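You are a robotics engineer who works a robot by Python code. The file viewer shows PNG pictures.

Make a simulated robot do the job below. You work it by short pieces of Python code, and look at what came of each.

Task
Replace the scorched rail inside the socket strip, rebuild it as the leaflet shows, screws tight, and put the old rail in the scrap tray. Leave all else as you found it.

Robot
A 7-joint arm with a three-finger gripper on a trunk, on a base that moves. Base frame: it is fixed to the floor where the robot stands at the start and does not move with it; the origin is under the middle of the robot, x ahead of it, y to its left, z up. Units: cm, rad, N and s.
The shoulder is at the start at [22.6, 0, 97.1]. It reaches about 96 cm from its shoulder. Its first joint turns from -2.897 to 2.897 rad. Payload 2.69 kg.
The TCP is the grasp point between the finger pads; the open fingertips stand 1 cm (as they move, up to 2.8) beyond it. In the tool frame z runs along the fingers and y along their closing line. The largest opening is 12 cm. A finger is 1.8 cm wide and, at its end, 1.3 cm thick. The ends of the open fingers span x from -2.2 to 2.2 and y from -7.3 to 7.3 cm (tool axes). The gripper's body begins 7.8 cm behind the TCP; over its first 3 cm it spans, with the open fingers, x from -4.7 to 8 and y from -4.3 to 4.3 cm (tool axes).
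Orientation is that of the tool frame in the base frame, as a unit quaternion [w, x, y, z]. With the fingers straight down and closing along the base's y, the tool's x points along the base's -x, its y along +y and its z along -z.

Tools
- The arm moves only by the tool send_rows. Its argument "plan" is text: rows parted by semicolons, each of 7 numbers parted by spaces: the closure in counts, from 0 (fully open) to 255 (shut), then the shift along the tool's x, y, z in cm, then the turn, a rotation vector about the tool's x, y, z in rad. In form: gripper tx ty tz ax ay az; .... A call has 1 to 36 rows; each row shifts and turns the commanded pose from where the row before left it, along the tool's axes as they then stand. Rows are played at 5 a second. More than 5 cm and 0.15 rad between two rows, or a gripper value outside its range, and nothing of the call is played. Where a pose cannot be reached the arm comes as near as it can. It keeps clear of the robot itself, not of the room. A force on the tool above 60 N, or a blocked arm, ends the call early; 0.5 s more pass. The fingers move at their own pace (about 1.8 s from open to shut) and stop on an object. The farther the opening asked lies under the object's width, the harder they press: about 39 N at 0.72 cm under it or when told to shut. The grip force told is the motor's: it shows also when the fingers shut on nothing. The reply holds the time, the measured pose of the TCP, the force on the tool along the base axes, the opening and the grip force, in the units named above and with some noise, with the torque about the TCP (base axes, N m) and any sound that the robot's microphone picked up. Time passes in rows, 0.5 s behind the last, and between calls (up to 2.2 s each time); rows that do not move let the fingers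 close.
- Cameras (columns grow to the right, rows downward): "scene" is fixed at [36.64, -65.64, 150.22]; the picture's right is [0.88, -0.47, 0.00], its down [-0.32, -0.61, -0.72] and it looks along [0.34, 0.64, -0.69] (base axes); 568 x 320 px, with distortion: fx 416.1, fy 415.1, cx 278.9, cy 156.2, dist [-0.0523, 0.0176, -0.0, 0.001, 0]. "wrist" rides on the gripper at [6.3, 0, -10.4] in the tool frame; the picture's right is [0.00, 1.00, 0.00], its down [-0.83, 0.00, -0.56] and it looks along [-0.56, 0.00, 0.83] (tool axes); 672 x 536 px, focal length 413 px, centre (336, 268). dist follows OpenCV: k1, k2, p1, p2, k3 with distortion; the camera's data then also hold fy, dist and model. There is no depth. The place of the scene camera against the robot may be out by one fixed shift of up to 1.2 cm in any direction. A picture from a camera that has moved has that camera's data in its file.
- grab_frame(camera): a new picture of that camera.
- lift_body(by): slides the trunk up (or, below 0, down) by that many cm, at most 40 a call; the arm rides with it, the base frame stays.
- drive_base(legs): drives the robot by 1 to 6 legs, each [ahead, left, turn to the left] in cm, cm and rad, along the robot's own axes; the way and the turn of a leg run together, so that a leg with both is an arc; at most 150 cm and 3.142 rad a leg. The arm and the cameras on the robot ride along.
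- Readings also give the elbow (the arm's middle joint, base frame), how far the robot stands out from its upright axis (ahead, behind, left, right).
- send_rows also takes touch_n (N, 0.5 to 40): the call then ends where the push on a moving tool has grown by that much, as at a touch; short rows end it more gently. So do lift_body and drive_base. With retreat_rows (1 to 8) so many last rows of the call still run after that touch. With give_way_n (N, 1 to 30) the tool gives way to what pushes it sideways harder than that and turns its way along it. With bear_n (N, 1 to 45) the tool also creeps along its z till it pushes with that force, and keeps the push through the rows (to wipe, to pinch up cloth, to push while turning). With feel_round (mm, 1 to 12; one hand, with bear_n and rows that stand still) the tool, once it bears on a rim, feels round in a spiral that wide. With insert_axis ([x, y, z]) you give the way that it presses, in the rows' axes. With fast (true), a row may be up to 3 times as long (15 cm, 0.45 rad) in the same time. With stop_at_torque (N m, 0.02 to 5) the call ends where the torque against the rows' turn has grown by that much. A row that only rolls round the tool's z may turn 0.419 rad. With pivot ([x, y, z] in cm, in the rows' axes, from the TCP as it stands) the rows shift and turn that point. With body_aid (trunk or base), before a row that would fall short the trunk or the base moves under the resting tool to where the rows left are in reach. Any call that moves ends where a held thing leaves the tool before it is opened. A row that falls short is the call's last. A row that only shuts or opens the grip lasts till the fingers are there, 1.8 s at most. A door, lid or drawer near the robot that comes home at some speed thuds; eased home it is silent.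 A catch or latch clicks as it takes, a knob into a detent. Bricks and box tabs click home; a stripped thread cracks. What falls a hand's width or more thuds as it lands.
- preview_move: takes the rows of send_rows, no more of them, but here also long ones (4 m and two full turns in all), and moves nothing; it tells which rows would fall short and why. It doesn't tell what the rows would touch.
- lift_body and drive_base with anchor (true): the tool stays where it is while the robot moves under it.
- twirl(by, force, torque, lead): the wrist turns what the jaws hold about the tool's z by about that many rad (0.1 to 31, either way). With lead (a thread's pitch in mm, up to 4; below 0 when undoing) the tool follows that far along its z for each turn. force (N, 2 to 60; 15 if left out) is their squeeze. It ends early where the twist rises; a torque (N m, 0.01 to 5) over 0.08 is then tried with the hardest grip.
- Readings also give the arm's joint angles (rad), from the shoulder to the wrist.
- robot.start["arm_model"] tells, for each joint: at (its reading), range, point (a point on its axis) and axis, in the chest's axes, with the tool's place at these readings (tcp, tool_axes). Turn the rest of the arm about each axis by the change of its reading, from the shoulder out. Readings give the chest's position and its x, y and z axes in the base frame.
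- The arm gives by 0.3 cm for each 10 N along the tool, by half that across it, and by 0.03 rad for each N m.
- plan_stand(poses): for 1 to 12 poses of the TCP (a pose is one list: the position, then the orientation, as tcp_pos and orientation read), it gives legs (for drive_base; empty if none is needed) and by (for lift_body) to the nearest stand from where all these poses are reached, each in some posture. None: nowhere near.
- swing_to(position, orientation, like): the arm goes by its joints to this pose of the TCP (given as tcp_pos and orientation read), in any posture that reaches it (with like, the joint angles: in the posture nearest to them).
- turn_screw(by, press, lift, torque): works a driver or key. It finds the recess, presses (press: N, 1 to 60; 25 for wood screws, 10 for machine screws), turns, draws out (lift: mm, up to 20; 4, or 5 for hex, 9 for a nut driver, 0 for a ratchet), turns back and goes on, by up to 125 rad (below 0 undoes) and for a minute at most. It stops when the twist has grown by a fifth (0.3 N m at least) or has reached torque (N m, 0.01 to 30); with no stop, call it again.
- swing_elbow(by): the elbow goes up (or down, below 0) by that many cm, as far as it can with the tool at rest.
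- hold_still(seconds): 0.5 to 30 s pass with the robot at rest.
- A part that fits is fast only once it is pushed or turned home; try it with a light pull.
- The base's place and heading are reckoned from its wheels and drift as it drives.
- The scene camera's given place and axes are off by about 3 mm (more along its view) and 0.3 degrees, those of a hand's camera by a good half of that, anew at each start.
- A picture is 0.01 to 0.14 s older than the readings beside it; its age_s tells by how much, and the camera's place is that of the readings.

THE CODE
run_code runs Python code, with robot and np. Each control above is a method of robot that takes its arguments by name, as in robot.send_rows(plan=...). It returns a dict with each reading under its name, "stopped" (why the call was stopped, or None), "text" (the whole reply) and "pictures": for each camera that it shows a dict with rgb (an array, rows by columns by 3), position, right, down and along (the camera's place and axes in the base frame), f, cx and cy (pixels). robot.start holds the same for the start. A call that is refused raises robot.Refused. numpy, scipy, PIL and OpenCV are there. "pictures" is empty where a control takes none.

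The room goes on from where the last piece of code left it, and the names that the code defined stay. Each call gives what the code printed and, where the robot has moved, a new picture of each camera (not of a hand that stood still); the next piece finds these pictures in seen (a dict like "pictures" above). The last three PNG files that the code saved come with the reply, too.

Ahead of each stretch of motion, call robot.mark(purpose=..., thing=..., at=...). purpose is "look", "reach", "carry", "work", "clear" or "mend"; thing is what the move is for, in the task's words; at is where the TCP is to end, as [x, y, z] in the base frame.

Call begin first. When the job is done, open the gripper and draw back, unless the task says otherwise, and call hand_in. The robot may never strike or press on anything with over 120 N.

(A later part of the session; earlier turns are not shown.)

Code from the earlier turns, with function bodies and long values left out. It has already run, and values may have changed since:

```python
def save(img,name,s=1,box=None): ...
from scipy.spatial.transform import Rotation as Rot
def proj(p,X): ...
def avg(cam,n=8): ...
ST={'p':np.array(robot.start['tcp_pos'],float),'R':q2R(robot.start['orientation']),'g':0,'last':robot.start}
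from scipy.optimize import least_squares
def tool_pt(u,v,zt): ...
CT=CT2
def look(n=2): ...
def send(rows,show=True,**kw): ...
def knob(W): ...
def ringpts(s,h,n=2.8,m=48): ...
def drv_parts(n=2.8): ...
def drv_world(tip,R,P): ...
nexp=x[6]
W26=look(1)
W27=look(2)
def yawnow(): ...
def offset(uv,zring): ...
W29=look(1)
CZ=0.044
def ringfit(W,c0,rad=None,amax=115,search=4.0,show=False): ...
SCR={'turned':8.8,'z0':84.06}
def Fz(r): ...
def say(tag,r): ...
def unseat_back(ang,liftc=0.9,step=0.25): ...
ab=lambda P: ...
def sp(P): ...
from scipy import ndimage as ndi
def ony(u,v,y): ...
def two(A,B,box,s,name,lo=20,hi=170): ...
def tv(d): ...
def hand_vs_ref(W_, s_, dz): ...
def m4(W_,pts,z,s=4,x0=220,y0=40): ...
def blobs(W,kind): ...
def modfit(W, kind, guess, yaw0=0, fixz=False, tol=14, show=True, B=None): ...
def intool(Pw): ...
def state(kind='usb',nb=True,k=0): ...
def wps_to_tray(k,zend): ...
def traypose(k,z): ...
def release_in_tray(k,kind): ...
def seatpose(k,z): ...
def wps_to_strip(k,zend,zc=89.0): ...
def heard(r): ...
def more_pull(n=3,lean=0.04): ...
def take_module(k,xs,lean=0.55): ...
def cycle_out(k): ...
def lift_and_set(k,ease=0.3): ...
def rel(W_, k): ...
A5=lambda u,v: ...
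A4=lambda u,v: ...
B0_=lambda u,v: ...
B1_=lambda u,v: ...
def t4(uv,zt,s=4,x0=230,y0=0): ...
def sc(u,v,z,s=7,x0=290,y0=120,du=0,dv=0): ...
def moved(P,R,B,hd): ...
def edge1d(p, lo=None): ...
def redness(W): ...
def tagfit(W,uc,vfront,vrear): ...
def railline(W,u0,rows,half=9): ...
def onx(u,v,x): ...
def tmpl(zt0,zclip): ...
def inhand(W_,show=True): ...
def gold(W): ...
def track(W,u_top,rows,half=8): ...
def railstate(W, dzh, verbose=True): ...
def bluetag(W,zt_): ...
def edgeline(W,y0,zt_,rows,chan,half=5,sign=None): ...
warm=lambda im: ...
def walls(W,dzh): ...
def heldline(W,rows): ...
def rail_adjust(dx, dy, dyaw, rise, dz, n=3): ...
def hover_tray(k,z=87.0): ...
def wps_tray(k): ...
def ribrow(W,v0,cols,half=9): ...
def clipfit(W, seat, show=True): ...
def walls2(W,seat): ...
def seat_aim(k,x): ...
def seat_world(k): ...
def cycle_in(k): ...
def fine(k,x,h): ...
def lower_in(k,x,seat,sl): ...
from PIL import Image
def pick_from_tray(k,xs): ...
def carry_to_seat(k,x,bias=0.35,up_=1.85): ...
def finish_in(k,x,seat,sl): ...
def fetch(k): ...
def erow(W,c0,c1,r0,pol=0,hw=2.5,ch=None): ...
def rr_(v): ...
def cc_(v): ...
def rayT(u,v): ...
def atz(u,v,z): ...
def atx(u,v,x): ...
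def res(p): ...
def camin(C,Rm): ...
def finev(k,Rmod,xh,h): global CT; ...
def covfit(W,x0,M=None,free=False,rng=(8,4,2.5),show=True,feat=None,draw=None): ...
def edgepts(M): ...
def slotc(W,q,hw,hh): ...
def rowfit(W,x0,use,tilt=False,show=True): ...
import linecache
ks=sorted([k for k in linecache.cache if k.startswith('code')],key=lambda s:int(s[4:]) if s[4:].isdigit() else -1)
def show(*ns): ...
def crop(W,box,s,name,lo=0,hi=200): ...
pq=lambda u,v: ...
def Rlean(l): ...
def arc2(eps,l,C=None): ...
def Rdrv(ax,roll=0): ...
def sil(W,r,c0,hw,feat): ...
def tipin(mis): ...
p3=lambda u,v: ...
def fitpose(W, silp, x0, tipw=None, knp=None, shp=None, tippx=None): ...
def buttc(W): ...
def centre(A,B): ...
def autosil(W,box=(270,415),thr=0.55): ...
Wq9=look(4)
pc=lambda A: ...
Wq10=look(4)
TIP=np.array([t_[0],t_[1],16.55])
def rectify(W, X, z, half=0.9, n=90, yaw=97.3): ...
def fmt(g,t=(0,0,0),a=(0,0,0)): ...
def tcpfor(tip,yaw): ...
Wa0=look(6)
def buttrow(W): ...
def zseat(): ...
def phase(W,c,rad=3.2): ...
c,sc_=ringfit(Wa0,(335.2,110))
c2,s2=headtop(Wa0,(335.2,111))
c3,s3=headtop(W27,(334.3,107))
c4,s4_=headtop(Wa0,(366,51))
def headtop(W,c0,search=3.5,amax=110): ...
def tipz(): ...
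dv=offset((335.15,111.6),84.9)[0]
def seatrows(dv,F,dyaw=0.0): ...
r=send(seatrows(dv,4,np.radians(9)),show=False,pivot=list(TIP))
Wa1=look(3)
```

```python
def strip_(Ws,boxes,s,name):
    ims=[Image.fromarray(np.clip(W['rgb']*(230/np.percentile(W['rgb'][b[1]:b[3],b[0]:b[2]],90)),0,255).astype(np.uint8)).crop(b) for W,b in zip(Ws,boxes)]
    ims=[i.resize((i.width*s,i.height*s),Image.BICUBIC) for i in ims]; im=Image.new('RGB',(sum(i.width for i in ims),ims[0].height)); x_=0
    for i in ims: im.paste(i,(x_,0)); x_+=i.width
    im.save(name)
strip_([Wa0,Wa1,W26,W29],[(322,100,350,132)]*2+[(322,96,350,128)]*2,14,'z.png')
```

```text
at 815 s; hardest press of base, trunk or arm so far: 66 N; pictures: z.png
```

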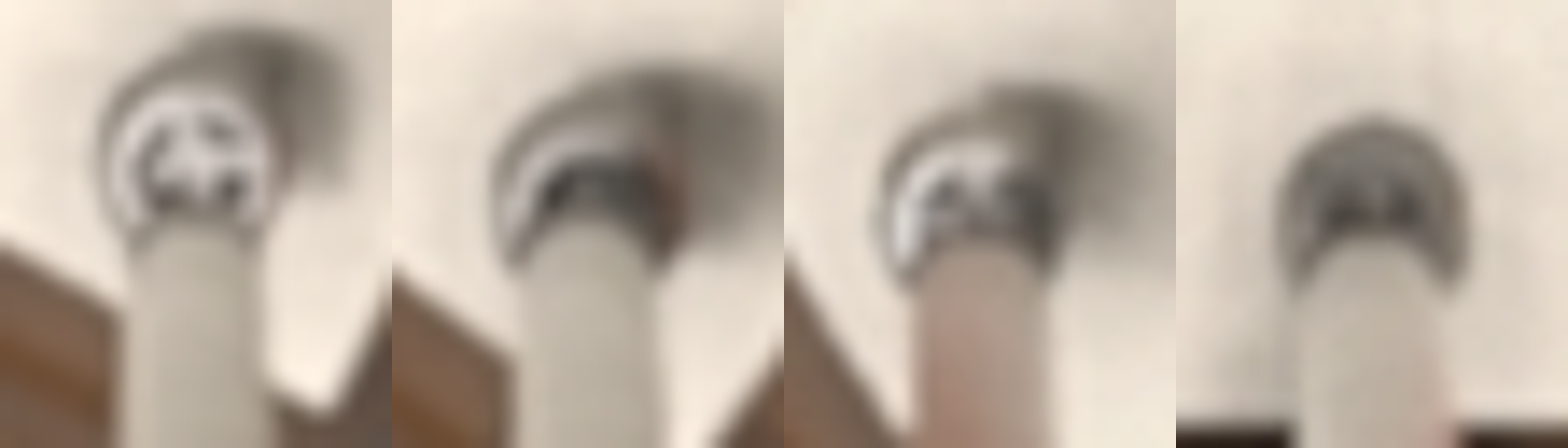

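```python
TIP=np.array([-0.06,-0.05,16.85])
def work(ang,tq=0.15,step=0.4,F=None):
    z0=zseat(); y0=yawnow(); SCR['turned']+=ang; dz=z0-zseat()
    dF=0 if F is None else CZ*(F-Fz(ST['last']))
    n=int(np.ceil(abs(ang)/step))+1; w=np.ones(n); w[0]=w[-1]=0.5; w/=w.sum()
    q0_=ST['last']['joint angles'][6]
    r=send([fmt(255,(0,0,dz*k+(dF/3 if i<3 else 0)),(0,0,ang*k)) for i,k in enumerate(w)]+[fmt(255)]*2,show=False,pivot=list(TIP),stop_at_torque=tq)
    if r['stopped']: SCR['turned']+=(r['joint angles'][6]-q0_)-ang
    return r
r=work(4.66,0.15,0.35,F=7); say('end',r)
Wa2=look(3); strip_([Wa1,Wa2],[(316,95,356,135)]*2,14,'z.png'); print(buttrow(Wa2))
```

```text
end turned 4.7 tip [ 63.12 -18.18  84.28] F [0.53 1.66 4.88] T [0.17, -0.09, 0.01] knob 153.63 q [0.13 1.87 2.33]  
353.3
at 819 s; hardest press of base, trunk or arm so far: 66 N; pictures: scene, wrist, z.png
```

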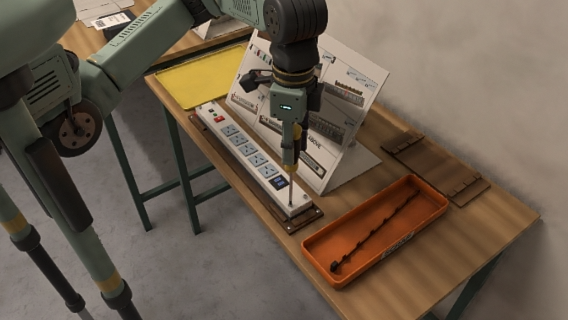

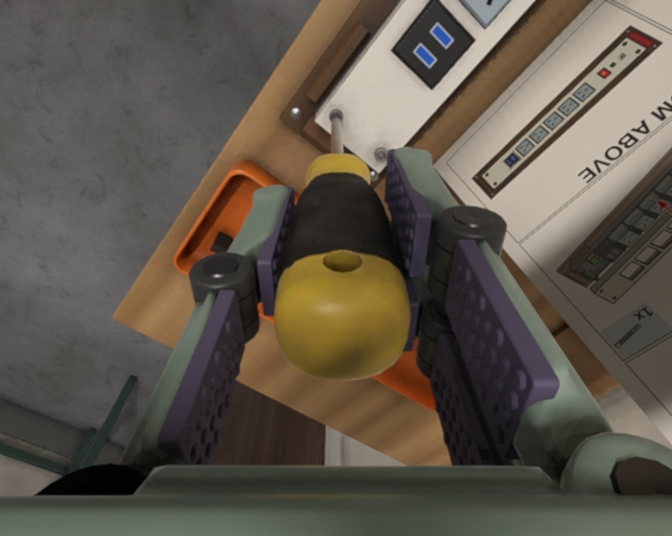

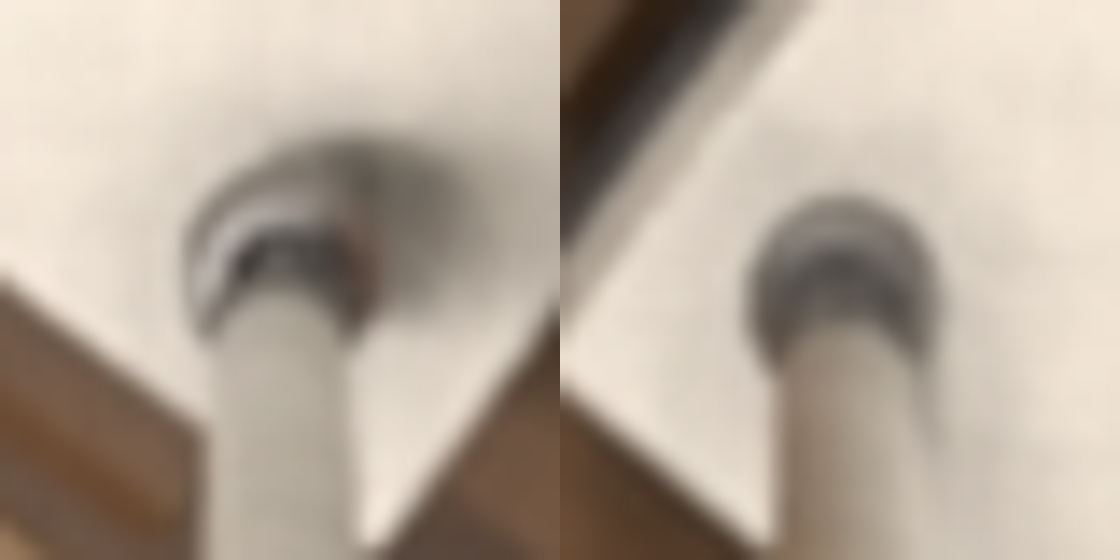

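```python
def buttrow(W):
    im=W['rgb'][355:425,333:350].mean(1); f=np.minimum((im[:,1]-im[:,2])/(im[:,1]+1)/0.52,(im[:,1]/(im[:,0]+1))/0.64)
    i=np.argmax(f<1); return round(355+i-1+(f[i-1]-1)/(f[i-1]-f[i]+1e-9),1)
print([buttrow(W) for W in (Wq10,Wa0,Wa1,Wa2)]); B0=buttrow(Wa0)
def aim2(W):
    zr=zseat()+0.43; guess=proj(CT,np.array([TIP[0],TIP[1],TIP[2]+tipz()-zr]))
    c,sc_=headtop(W,guess,search=5.0); c=c-[0,0.4]; dv,X,tip=offset(c,zr); ph=phase(W,c)
    return dv,c,sc_,ph,X
r=unseat_back(-4.712,liftc=1.3,step=0.3); say('back',r)
Wa3=look(4); print(aim2(Wa3),buttrow(Wa3)); strip_([Wa0,Wa3],[(316,95,356,135)]*2,14,'z.png')
```

```text
[np.float64(377.5), np.float64(377.5), np.float64(375.9), np.float64(373.8)]
back turned 4.7 tip [ 62.95 -18.4   85.69] F [ 0.1  0.5 -1.1] T [-0.03, -0.01, -0.01] knob 154.29 q [ 0.1   1.98 -2.33]  
(array([0.07, 0.07, 0.  ]), array([336.58, 109.57]), np.float64(0.3807921222283334), (np.float64(-0.7387102275714682), np.float64(0.10214775745776503)), array([ 63.05, -18.4 ,  84.84])) 373.7
at 823 s; hardest press of base, trunk or arm so far: 66 N; pictures: scene, wrist, z.png
```

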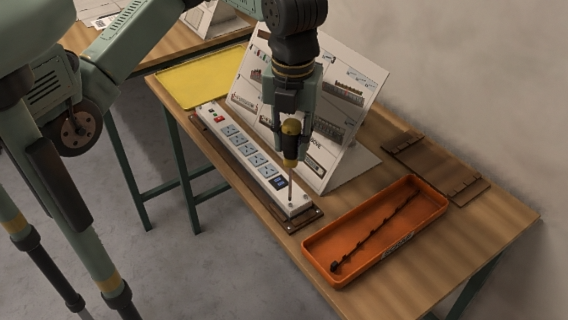

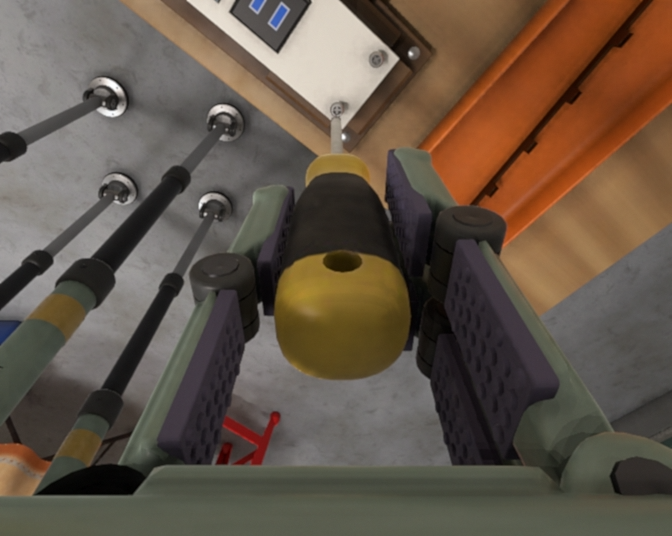

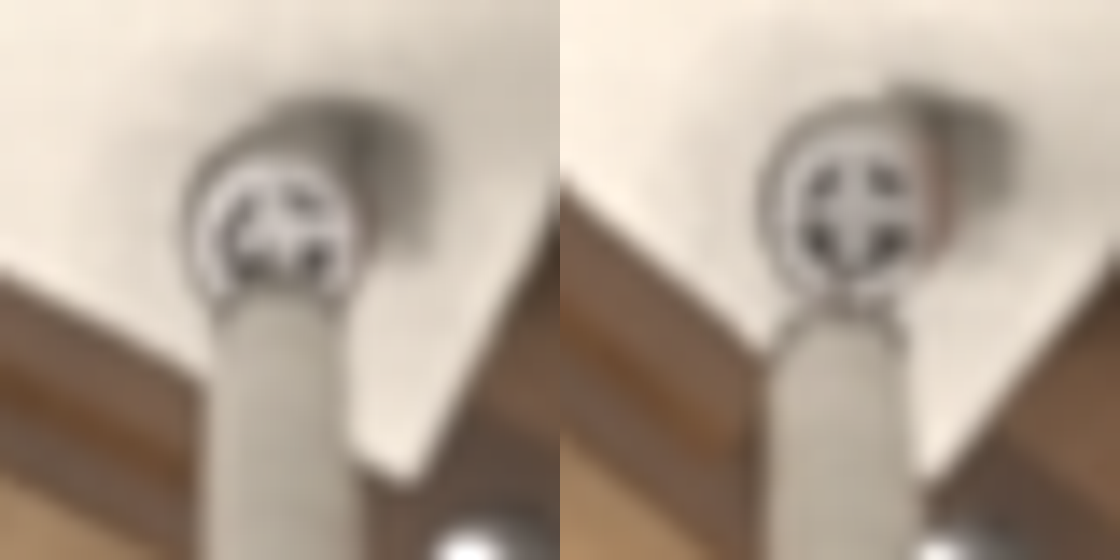

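```python
KREF,TROW,TCOL=153.4,114.5,335.6
def settip(W):
    global TIP
    k=knob(W); t_=tool_pt(TCOL,TROW+2.08*(k-KREF),TIP[2]-0.25); TIP=np.array([t_[0],t_[1],TIP[2]]); return k
LOG=[]
def seat2(F=6.5,W=None,dyaw=0.0):
    W=look(3) if W is None else W; k=settip(W); dv,c,sc_,ph,X=aim2(W); LOG.append(W)
    print('aim dv',dv[:2],'score %.2f phase %.0f/%.2f'%(sc_,*ph),'knob',k,'butt',buttrow(W),'tipx %.2f'%TIP[0],end=' ')
    if sc_<0.22 or np.hypot(*dv[:2])>0.4 or abs(TIP[0])>0.5 or abs(buttrow(W)-B0)>12: print('AIM?'); return None
    if dyaw==0 and abs(ph[0])>12 and ph[1]>0.03: print('PHASE?'); return None
    r=send(seatrows(dv,F,dyaw),show=False,pivot=list(TIP)); print('| seat z %.2f F %.1f'%(tipz(),Fz(r)),np.round(r.get('mean force')[:2],1),end=' ')
    if r['stopped'] or Fz(r)>F+4.5 or Fz(r)<2.0: print('SEAT?'); return None
    return r
def drive(n,W=None,back=True,F=6.5,step=0.35,tq=0.15,ang=4.712):
    for i in range(n):
        if i>0 or back:
            r=unseat_back(-4.712,liftc=1.2,step=0.3); W=None
            if r['stopped']: print('BACK?',r['stopped']); return False
        if seat2(F,W) is None: return False
        r=work(ang if i==0 else 4.712,tq,step,F=F+1)
        print('| end turned %.1f z %.2f'%(SCR['turned'],tipz()),'F',np.round(r.get('mean force',r['wrist_force']),1),'Tz',r['torque'][2],'q7',r['joint angles'][6],r['stopped'] or '',heard(r) or '')
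        if r['stopped']: return 'stop'
    return True
ok=drive(2,W=Wa3,back=False); print(ok)
strip_([Wa0]+LOG,[(316,95,356,135)]*3,12,'z.png')
```

```text
aim dv [0.16 0.07] score 0.38 phase -1/0.10 knob 154.3 butt 373.7 tipx -0.15 | seat z 84.40 F 7.1 [-0.6  0.6] | end turned 9.4 z 84.26 F [-0.1  0.5  5.4] Tz -0.03 q7 2.313  
aim dv [-0.01  0.03] score 0.45 phase 2/0.07 knob 154.38 butt 373.9 tipx -0.16 | seat z 84.35 F 5.5 [-0.1  0.4] | end turned 14.1 z 84.21 F [-0.   0.8  4.8] Tz -0.03 q7 2.316  
True
at 838 s; hardest press of base, trunk or arm so far: 66 N; pictures: scene, wrist, z.png
```

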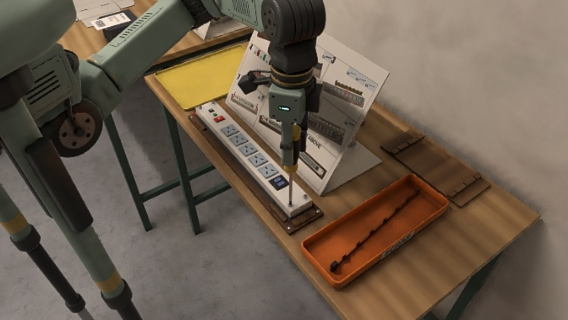

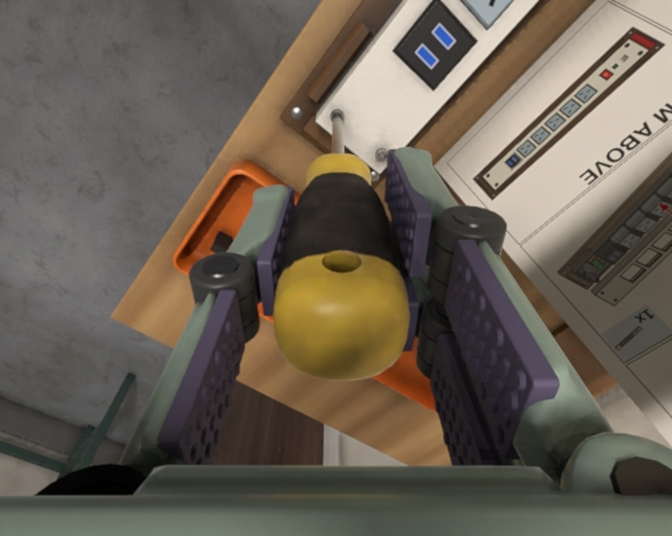

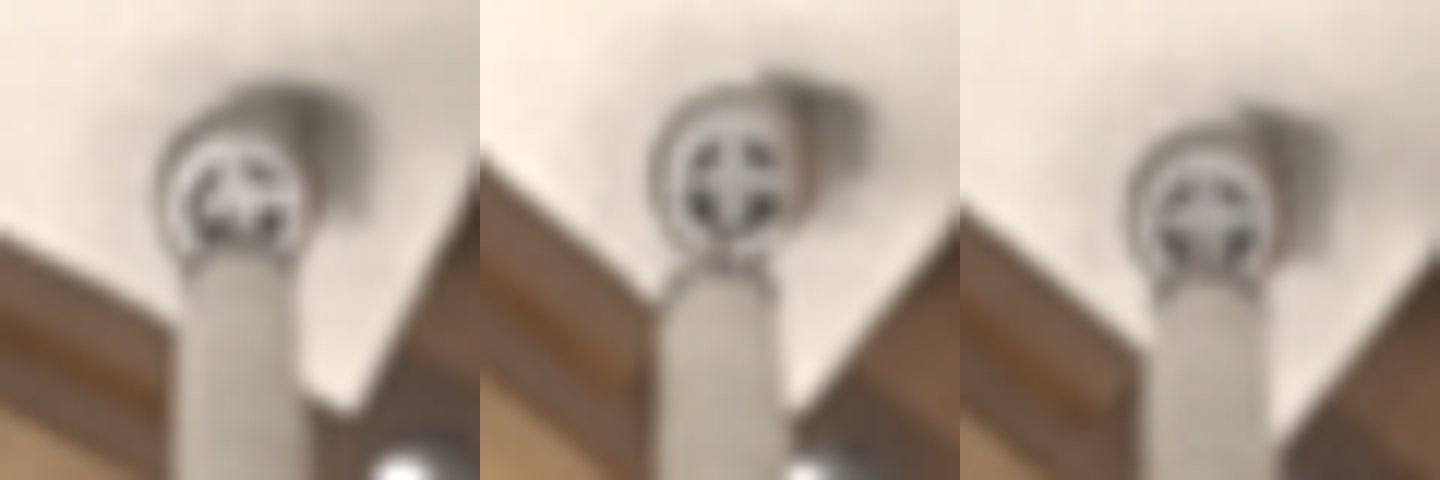

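```python
LOG.clear(); ok=drive(3); print(ok)
strip_(LOG,[(316,95,356,135)]*3,12,'z.png')
```

```text
aim dv [ 0.11 -0.03] score 0.42 phase 2/0.06 knob 154.76 butt 383.8 tipx -0.21 | seat z 84.21 F 3.8 [-0.4  0.1] | end turned 18.8 z 83.91 F [-1.5 -1.7  0.3] Tz 0.0 q7 2.316  
aim dv [0.32 0.02] score 0.32 phase 15/0.10 knob 157.02 butt 383.1 tipx -0.50 AIM?
False
at 852 s; hardest press of base, trunk or arm so far: 66 N; pictures: scene, wrist, z.png
```

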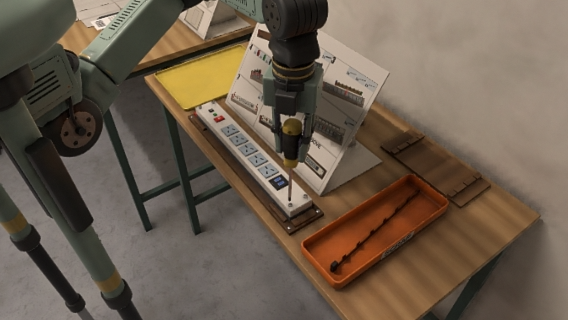

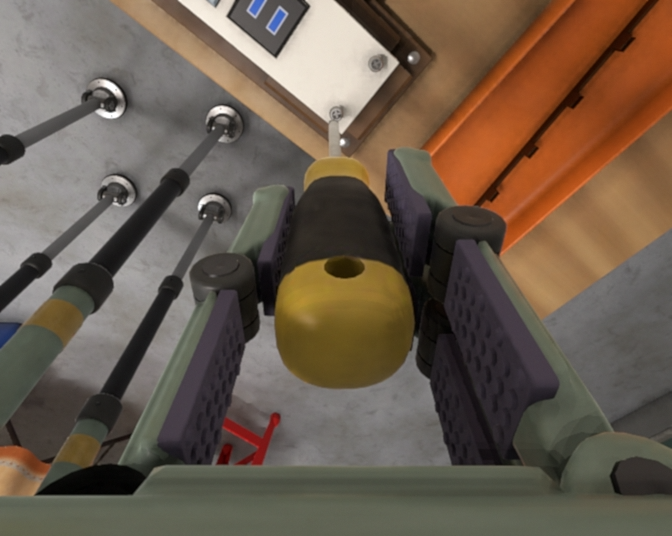

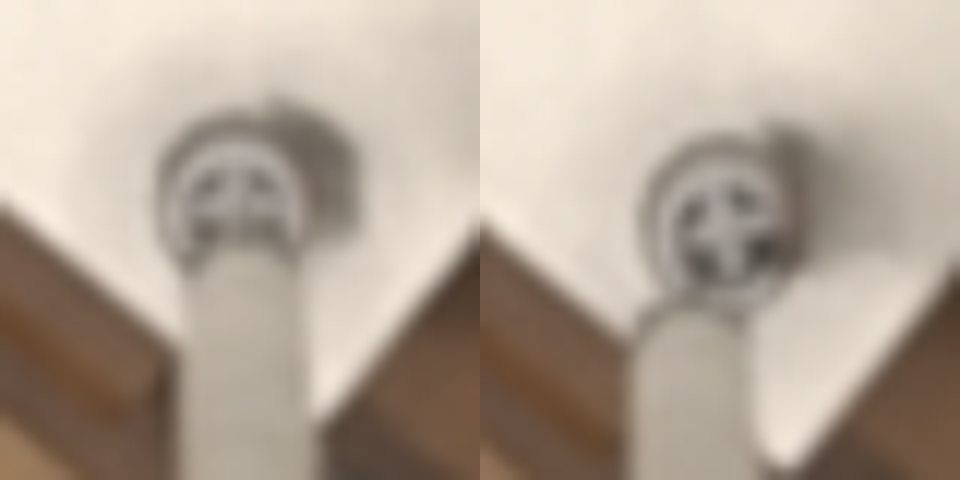

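```python
def edge1(W,p,n,R_=7,wid=2):
    n=np.array(n,float); n/=np.linalg.norm(n); t=np.array([-n[1],n[0]]); ts=np.arange(-R_,R_+.01,0.25)
    v=np.mean([[ndi.map_coordinates(W['rgb'][:,:,c],[p[1]+ts*n[1]+o*t[1],p[0]+ts*n[0]+o*t[0]],order=1) for c in range(3)] for o in np.linspace(-wid,wid,5)],0)
    v=np.log(v+12); d=np.linalg.norm(np.gradient(ndi.gaussian_filter1d(v,2,axis=1),axis=1),axis=0); i=np.argmax(d); a_,b_=max(i-6,0),i+7; w=np.clip(d[a_:b_]-0.4*d[i],0,None)
    return (w*ts[a_:b_]).sum()/w.sum(), d[i]
PARTS=drv_parts(nexp)
RING=ringpts(1.87,1.55,nexp)
def RRx(x): return Rot.from_rotvec([x[4],x[3],0])*Rot.from_euler('z',x[5])
def modelfeat(x):
    # points on the outline, with their normals
    out=[]
    def sup(P,angs):
        q=proj(CT,drv_world(x[:3],RRx(x),P)); 
        for a_ in angs:
            n=np.array([np.sin(np.radians(a_)),-np.cos(np.radians(a_))]); h=q@n; w=np.exp((h-h.max())/0.3); c=(w[:,None]*q).sum(0)/w.sum(); out.append((c+n*(h.max()-c@n),n))
    sup(PARTS[1]*[1.03,1.03,1],(-75,-35,0,35,75)); sup(PARTS[0]*[1.02,1.02,1],(-35,0,35,-92,92,-135,-160,180,160,135)); sup(RING*[1.02,1.02,1],(-30,30))
    hole=proj(CT,drv_world(x[:3],RRx(x),np.array([[1.55,0,1.6]])))[0]
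    return out,hole
def holec(W,g):
    im=W['rgb']; r0,c0=int(g[1])-16,int(g[0])-28; p=im[r0:r0+34,c0:c0+57]; lum=p[:,:,:2].mean(2); bg=np.percentile(lum[20:],80)
    return None
def drvpose(W,x0,ref=None,show=True):
    x=np.array(x0,float)
    for R_ in (9,4):
        F,_=modelfeat(x); off=np.zeros(len(F)) if ref is None else ref
        ob=np.array([(p@n+o)+edge1(W,p+o*n,n,R_ if i>7 else min(R_,6))[0] for i,((p,n),o) in enumerate(zip(F,off))])
        if ref is None: return ob-np.array([p@n for p,n in F])
        s=least_squares(lambda y:np.r_[np.array([p@n for p,n in modelfeat(y)[0]])+off-ob,(y[5]-x0[5])/0.15],x,loss='soft_l1',f_scale=0.4,diff_step=None,x_scale=[1,1,1,.05,.05,.1]); x=s.x
    ax=RRx(x).apply([0,0,1]); P0=x[:3]-ax*(x[2]-0.5)/ax[2]
    if show: print('tip',x[:3],'grip',P0[:2],'roll %.1f'%np.degrees(x[5]),'tip px',proj(CT,x[:3]-0.25*ax),'med %.2f'%np.median(np.abs(s.fun)))
    return x
XREF=np.array([-0.06,-0.05,16.85,0.008,0.009,-0.03])
OFF=drvpose(Wa0,XREF); print(np.round(OFF,1))
for W in (Wa0,Wq10,Wa1,Wa2,Wa3,LOG[0],LOG[1],Wq9): drvpose(W,XREF if W is not Wq9 else [-1.3,0,16.8,-0.07,0.009,-0.03],OFF)
two(Wa3,LOG[1],(266,95,426,395),4,'z.png',0,220)
```

```text
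[ 0.8 -0.4 -3.1 -2.8 -0.9  1.1  5.2  0.   0.9  2.3  3.5  1.6  3.   2.1  1.7 -3.5 -4.4]
tip [-0.06 -0.05 16.85] grip [-0.19  0.1 ] roll -1.9 tip px [335.5  114.81] med 0.04
tip [-0.03  0.03 16.81] grip [-0.16  0.11] roll -0.6 tip px [336.69 114.59] med 0.31
tip [-0.09 -0.02 16.85] grip [-0.19  0.11] roll -5.3 tip px [335.92 115.32] med 0.30
tip [-0.15  0.05 16.76] grip [-0.1   0.15] roll -6.0 tip px [337.03 116.62] med 0.30
tip [-0.22 -0.03 16.84] grip [-0.18  0.1 ] roll -4.3 tip px [335.76 117.57] med 0.23
tip [ 0.03 -0.02 16.58] grip [-0.18  0.1 ] roll -2.4 tip px [335.91 114.49] med 0.22
tip [-0.32 -0.22 16.55] grip [-0.18  0.1 ] roll -2.2 tip px [332.76 120.25] med 0.19
tip [-1.5   0.08 16.76] grip [-0.15  0.11] roll -0.9 tip px [337.47 137.97] med 0.31
at 852 s; hardest press of base, trunk or arm so far: 66 N; pictures: z.png
```

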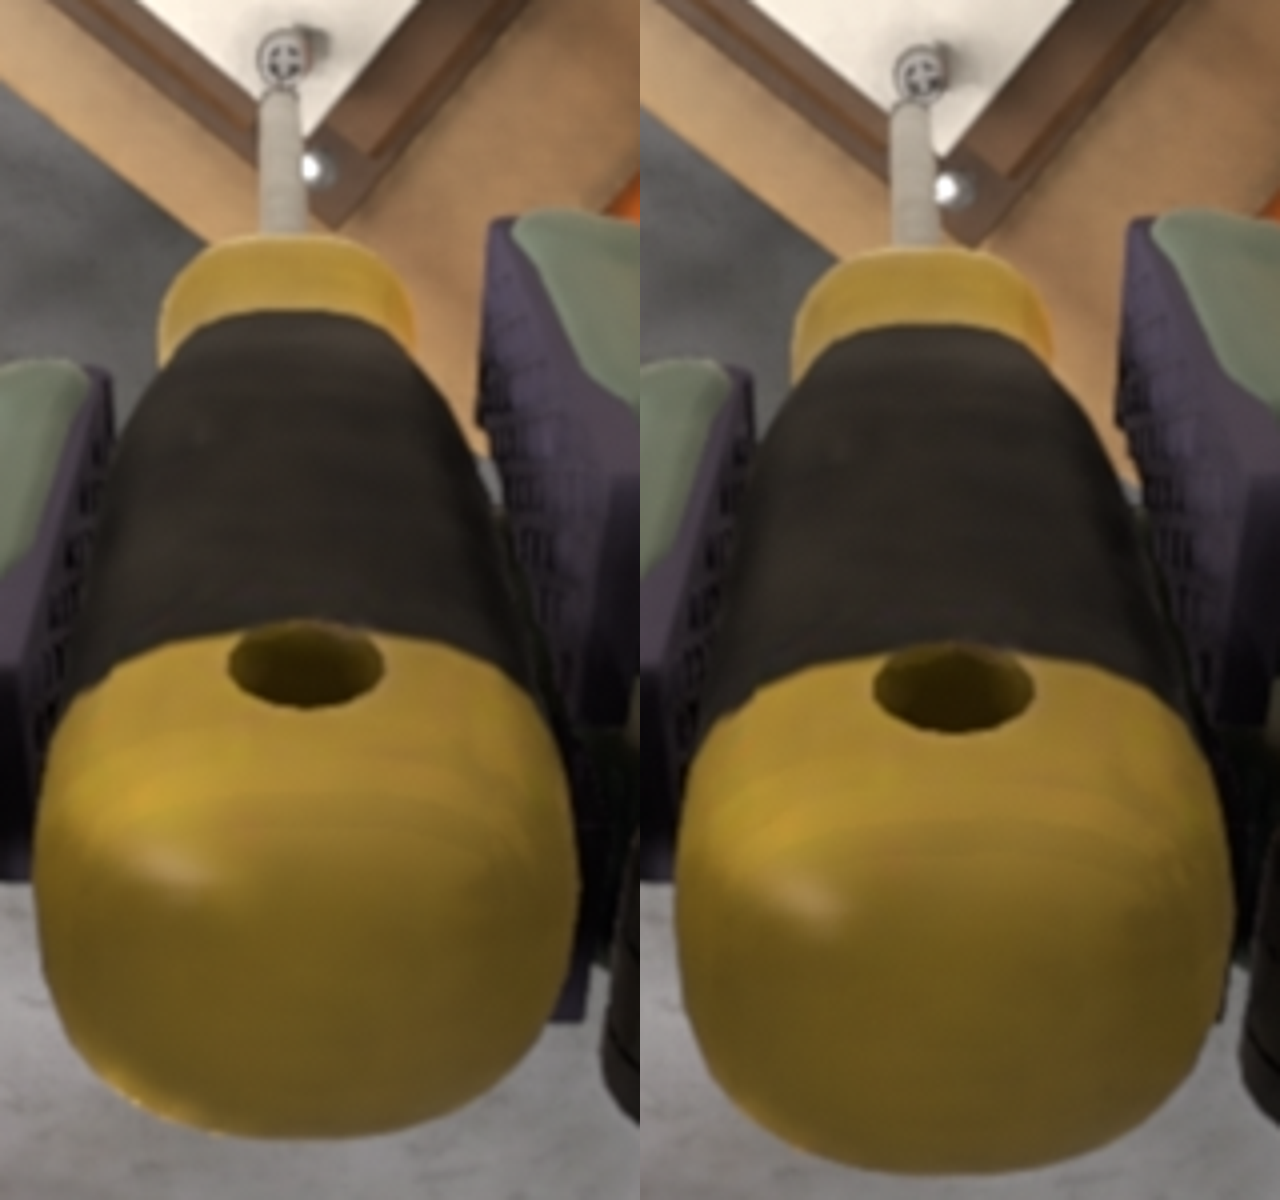

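```python
def shaftend(W,g):
    im=W['rgb'].mean(2); cs=[]
    for dr in (7,10,13):
        l=edge1(W,(g[0]-5,g[1]+dr),(-1,0),3,1)[0]; r_=edge1(W,(g[0]+5,g[1]+dr),(1,0),3,1)[0]; cs.append((g[0]+(r_-l)/2,10+l+r_))
    cs=np.array(cs); c=np.median(cs[:,0])-0.15
    ts=np.arange(g[1]+7,g[1]-4,-0.1); v=np.mean([ndi.map_coordinates(im,[ts+0.1*o*o,np.full_like(ts,c+o)],order=3) for o in (-3,-2,-1,0,1,2,3)],0)
    s0=v[:25].mean(); m=v/s0; i=np.argmax(m<0.9) if (m<0.9).any() else None
    return c,(None if i is None else ts[i]),np.round(cs[:,1],1)
for W in (Wa0,Wa3,LOG[0],LOG[1]):
    x_=drvpose(W,XREF,OFF,show=False); g=proj(CT,x_[:3]-[0,0,0.25]); print(g,shaftend(W,g))
```

```text
[335.47 114.78] (np.float64(335.14272564950596), np.float64(116.27966167921247), array([11.1, 10.5, 12.6]))
[335.72 117.58] (np.float64(335.7772349389977), np.float64(118.0844332910842), array([10.5, 12.8, 11.5]))
[335.88 114.44] (np.float64(335.61353830738676), np.float64(115.63916258118397), array([12.5, 11.1, 11.1]))
[332.68 120.29] (np.float64(333.0286088724205), np.float64(120.98827307774792), array([10.5, 10.9, 10.3]))
at 852 s; hardest press of base, trunk or arm so far: 66 N; pictures: none, as the robot has not moved
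```

```python
XD=XREF.copy()
def settip(W):
    global TIP,XD
    XD=drvpose(W,XD,OFF,show=False); g=proj(CT,XD[:3]-[0,0,0.25]); c,row,wd=shaftend(W,g); q=g+[0,-0.5]
    if abs(c-g[0])<1.5: q[0]=(c+g[0])/2
    if row is not None and abs(row-1.8-q[1])<2.0: q[1]=0.65*(row-1.8)+0.35*q[1]
    t_=tool_pt(q[0],q[1],XD[2]-0.25); TIP=np.array([t_[0],t_[1],XD[2]]); return q
def seat2(F=6.5,W=None,auto=True):
    W=look(4) if W is None else W; q=settip(W); dv,c,sc_,ph,X=aim2(W); LOG.append(W)
    print('TIP',TIP,'dv',dv[:2],'sc %.2f ph %.0f/%.2f'%(sc_,*ph),end=' ')
    if sc_<0.22 or np.hypot(*dv[:2])>0.45 or np.abs(TIP[:2]).max()>0.6: print('AIM?'); return None
    dyaw=np.radians(ph[0]) if (abs(ph[0])>6 and ph[1]>0.04) else 0.0
    if abs(ph[0])>25: print('PHASE?'); return None
    r=send(seatrows(dv,F,dyaw),show=False,pivot=list(TIP)); print('| seat z %.2f (%.2f) F %.1f'%(tipz(),zseat(),Fz(r)),np.round(r.get('mean force')[:2],1),end=' ')
    if r['stopped'] or Fz(r)>F+4.5 or Fz(r)<2.5 or tipz()>zseat()+0.2: print('SEAT?'); return None
    return r
def drive(n,W=None,back=True,F=6.5,step=0.35,tq=0.15,ang=None):
    for i in range(n):
        if i>0 or back:
            r=unseat_back(-4.712,liftc=1.3,step=0.28); W=None
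            if r['stopped']: print('BACK?',r['stopped']); return False
        if seat2(F,W) is None: return False
        a_=np.clip(2.33-ST['last']['joint angles'][6],0.5,5.2) if ang is None or i>0 else ang
        if abs(a_-4.712)<0.12: a_=4.712
        r=work(a_,tq,step,F=F+1.5)
        print('| end turned %.1f z %.2f'%(SCR['turned'],tipz()),'F',np.round(r.get('mean force',r['wrist_force']),1),'Tz',r['torque'][2],'q7',r['joint angles'][6],r['stopped'] or '',heard(r) or '')
        if r['stopped']: return 'stop'
    return True
SCR['turned']=18.4; LOG.clear()
ok=drive(2,back=False); print(ok)
strip_(LOG,[(316,95,356,135)]*3,12,'z.png')
```

```text
TIP [-0.26 -0.21 16.55] dv [0.08 0.19] sc 0.32 ph 15/0.10 | seat z 84.21 (84.25) F 7.9 [0.  0.2] | end turned 23.3 z 84.14 F [-0.4  0.   6.3] Tz -0.01 q7 2.272  
TIP [-0.19 -0.16 16.54] dv [-0.06 -0.11] sc 0.49 ph 1/0.07 | seat z 84.17 (84.19) F 8.2 [ 0.1 -0. ] | end turned 28.0 z 84.01 F [0.3 0.6 5.3] Tz 0.01 q7 2.276  
True
at 867 s; hardest press of base, trunk or arm so far: 66 N; pictures: scene, wrist, z.png
```

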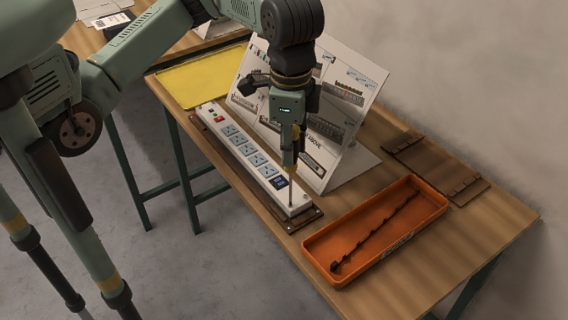

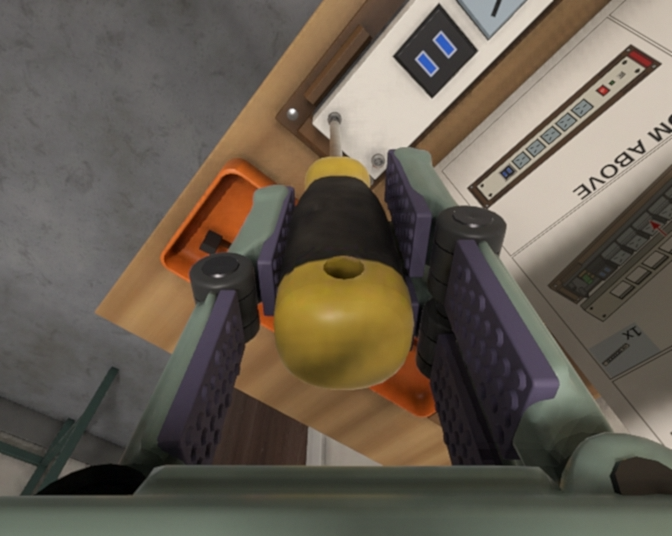

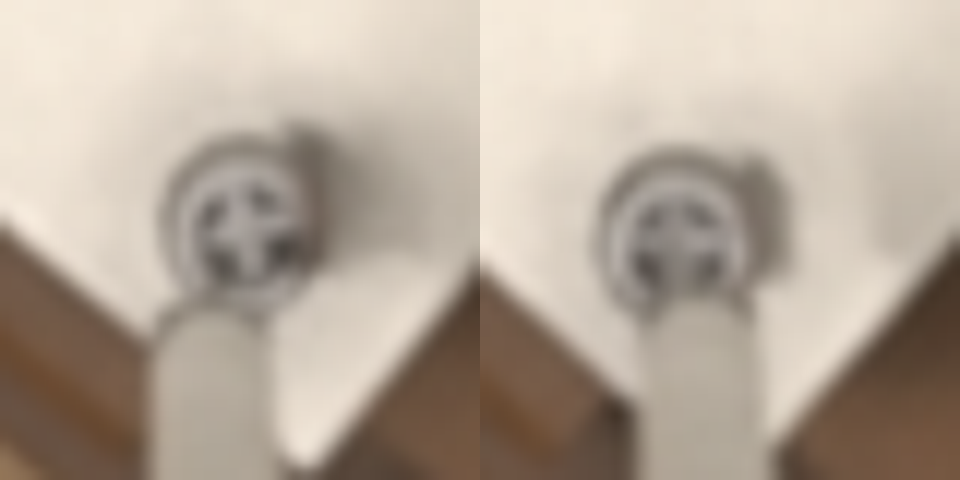

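```python
LOG.clear(); ok=drive(1,F=9,step=0.2,tq=0.12); print(ok); print(ST['last']['text'])
strip_(LOG+[look(3)],[(316,95,356,135)]*3,12,'z.png')
```

```text
TIP [-0.25 -0.15 16.54] dv [0.03 0.05] sc 0.39 ph -0/0.08 | seat z 84.15 (84.13) F 10.4 [-0.2  0.6] | end turned 32.7 z 83.95 F [-0.3  0.9  7.1] Tz 0.07 q7 2.264  
True
time_s: 878.7
tcp_pos: [62.82, -18.18, 100.45]
orientation: [0.003, 0.344, 0.939, 0.002]
wrist_force: [-0.2, 0.9, 6.7]
mean force: [-0.33, 0.9, 7.1]
torque: [0.04, 0.02, 0.07]
gripper_width: 3.07
grip_force: 15.5
joint angles: [0.129, 1.85, 1.204, 1.958, 1.171, 1.791, 2.264]
elbow: [60.18, 16.62, 115.04]
joints allow a turn about the tool's z of: [0.698, -5.411]
trunk travel left (down, up): [-61.6, -0.3]
robot x, y, heading: [9.43, -8.9, 0.602]
stands out: [63.4, 30.6, 30.6, 43.1]
chest position: [19.56, -1.55, 103.86]
chest axes: [[0.8232, 0.5677, 0.0004], [-0.5677, 0.8232, -0.0004], [-0.0006, 0.0, 1.0]]
hardest press of base, trunk or arm so far: 66 N
stops so far: 1
at 879 s; hardest press of base, trunk or arm so far: 66 N; pictures: scene, wrist, z.png
```

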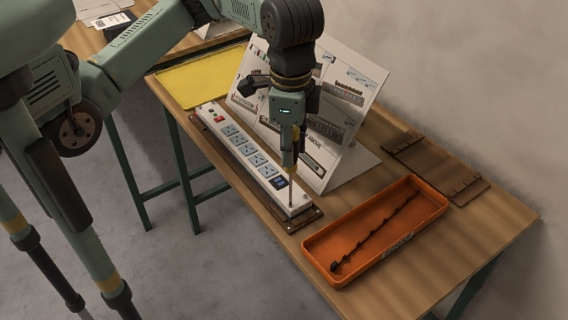

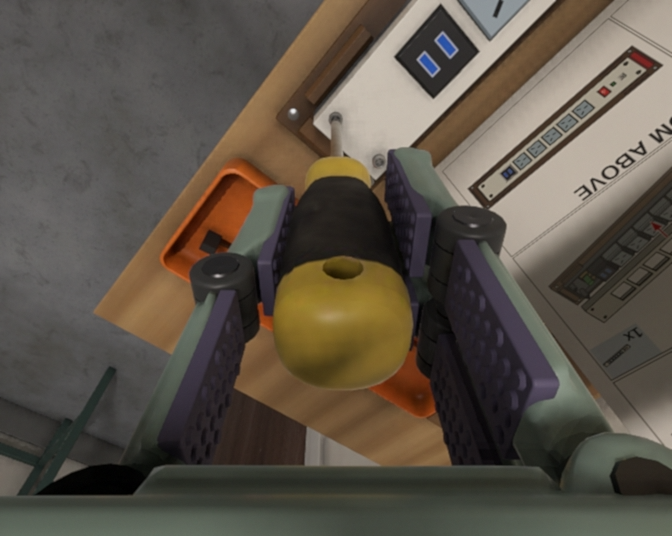

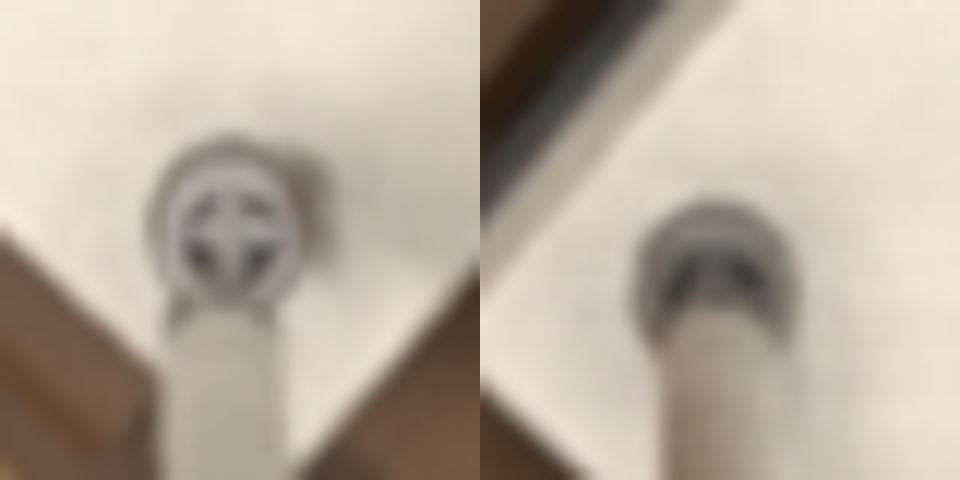

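```python
LOG.clear(); ok=drive(1,F=10,step=0.12,tq=0.15,ang=3.6); print(ok); print(ST['last']['text'])
strip_(LOG+[look(3)],[(316,95,356,135)]*3,12,'z.png')
```

```text
TIP [-0.25 -0.07 16.54] dv [-0.12 -0.07] sc 0.42 ph 5/0.07 | seat z 84.01 (84.07) F 10.3 [-0.4  0.8] | end turned 34.0 z 84.03 F [-0.8  0.4  0.2] Tz -0.01 q7 -1.079 stopped in row 13: the torque grew by the amount asked; the commanded pose is now the measured one ['heard: pop']
stop
time_s: 890.9
tcp_pos: [63.08, -18.69, 100.56]
orientation: [0.0, 0.968, -0.251, 0.003]
wrist_force: [-0.8, 0.4, 0.2]
torque: [0.02, -0.03, -0.01]
gripper_width: 3.07
grip_force: 16.3
joint angles: [0.15, 1.838, 1.201, 1.944, 1.183, 1.801, -1.079]
elbow: [60.01, 16.38, 114.45]
joints allow a turn about the tool's z of: [4.014, -2.094]
trunk travel left (down, up): [-61.6, -0.3]
robot x, y, heading: [9.43, -8.9, 0.602]
stands out: [63.4, 30.6, 30.6, 46.9]
chest position: [19.59, -1.55, 103.87]
chest axes: [[0.8232, 0.5677, 0.0001], [-0.5677, 0.8232, -0.0001], [-0.0001, 0.0, 1.0]]
heard: pop
hardest press of base, trunk or arm so far: 66 N
stops so far: 1
stopped in row 13: the torque grew by the amount asked; the commanded pose is now the measured one
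at 891 s; hardest press of base, trunk or arm so far: 66 N; pictures: scene, wrist, z.png
```

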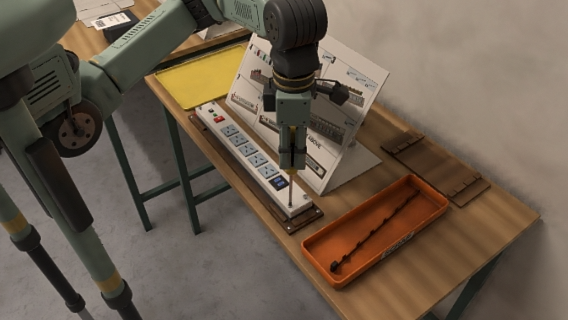

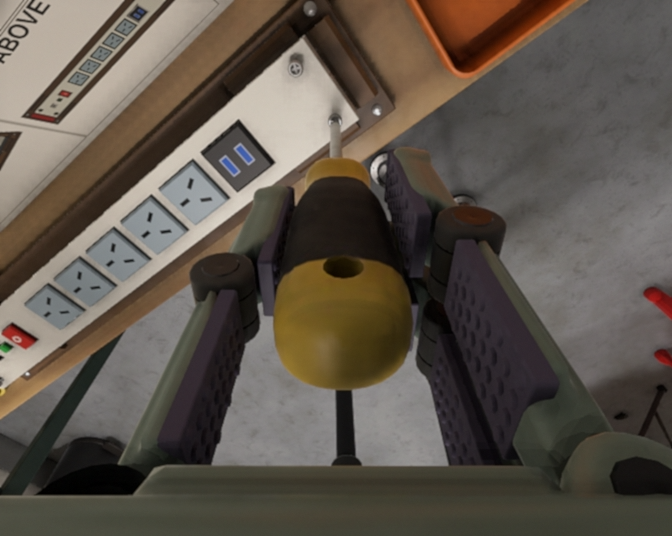

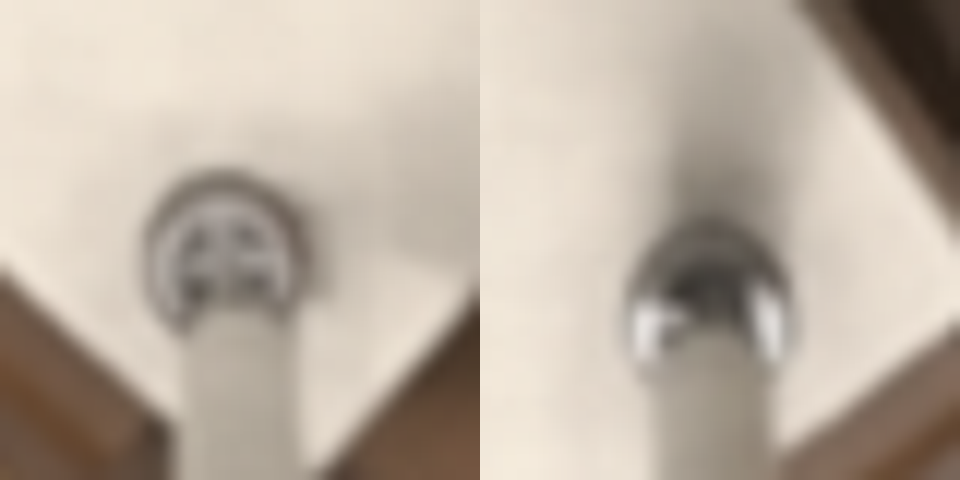

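```python
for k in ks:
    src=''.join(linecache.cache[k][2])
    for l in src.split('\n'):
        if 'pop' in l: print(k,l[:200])
Wp0=look(8); crop(Wp0,(0,0,420,420),3,'z.png',0,240)
S_=avg('scene',10); save(S_['rgb'],'z2.png',7,(180,85,335,245))
print(drvpose(Wp0,XD,OFF))
```

```text
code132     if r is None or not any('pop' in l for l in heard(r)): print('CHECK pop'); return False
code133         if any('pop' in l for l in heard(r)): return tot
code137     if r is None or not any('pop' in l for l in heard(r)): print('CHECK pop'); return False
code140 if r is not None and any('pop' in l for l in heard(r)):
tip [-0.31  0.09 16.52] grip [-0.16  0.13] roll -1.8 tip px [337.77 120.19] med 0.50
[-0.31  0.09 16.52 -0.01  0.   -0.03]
at 891 s; hardest press of base, trunk or arm so far: 66 N; pictures: z.png, z2.png
```

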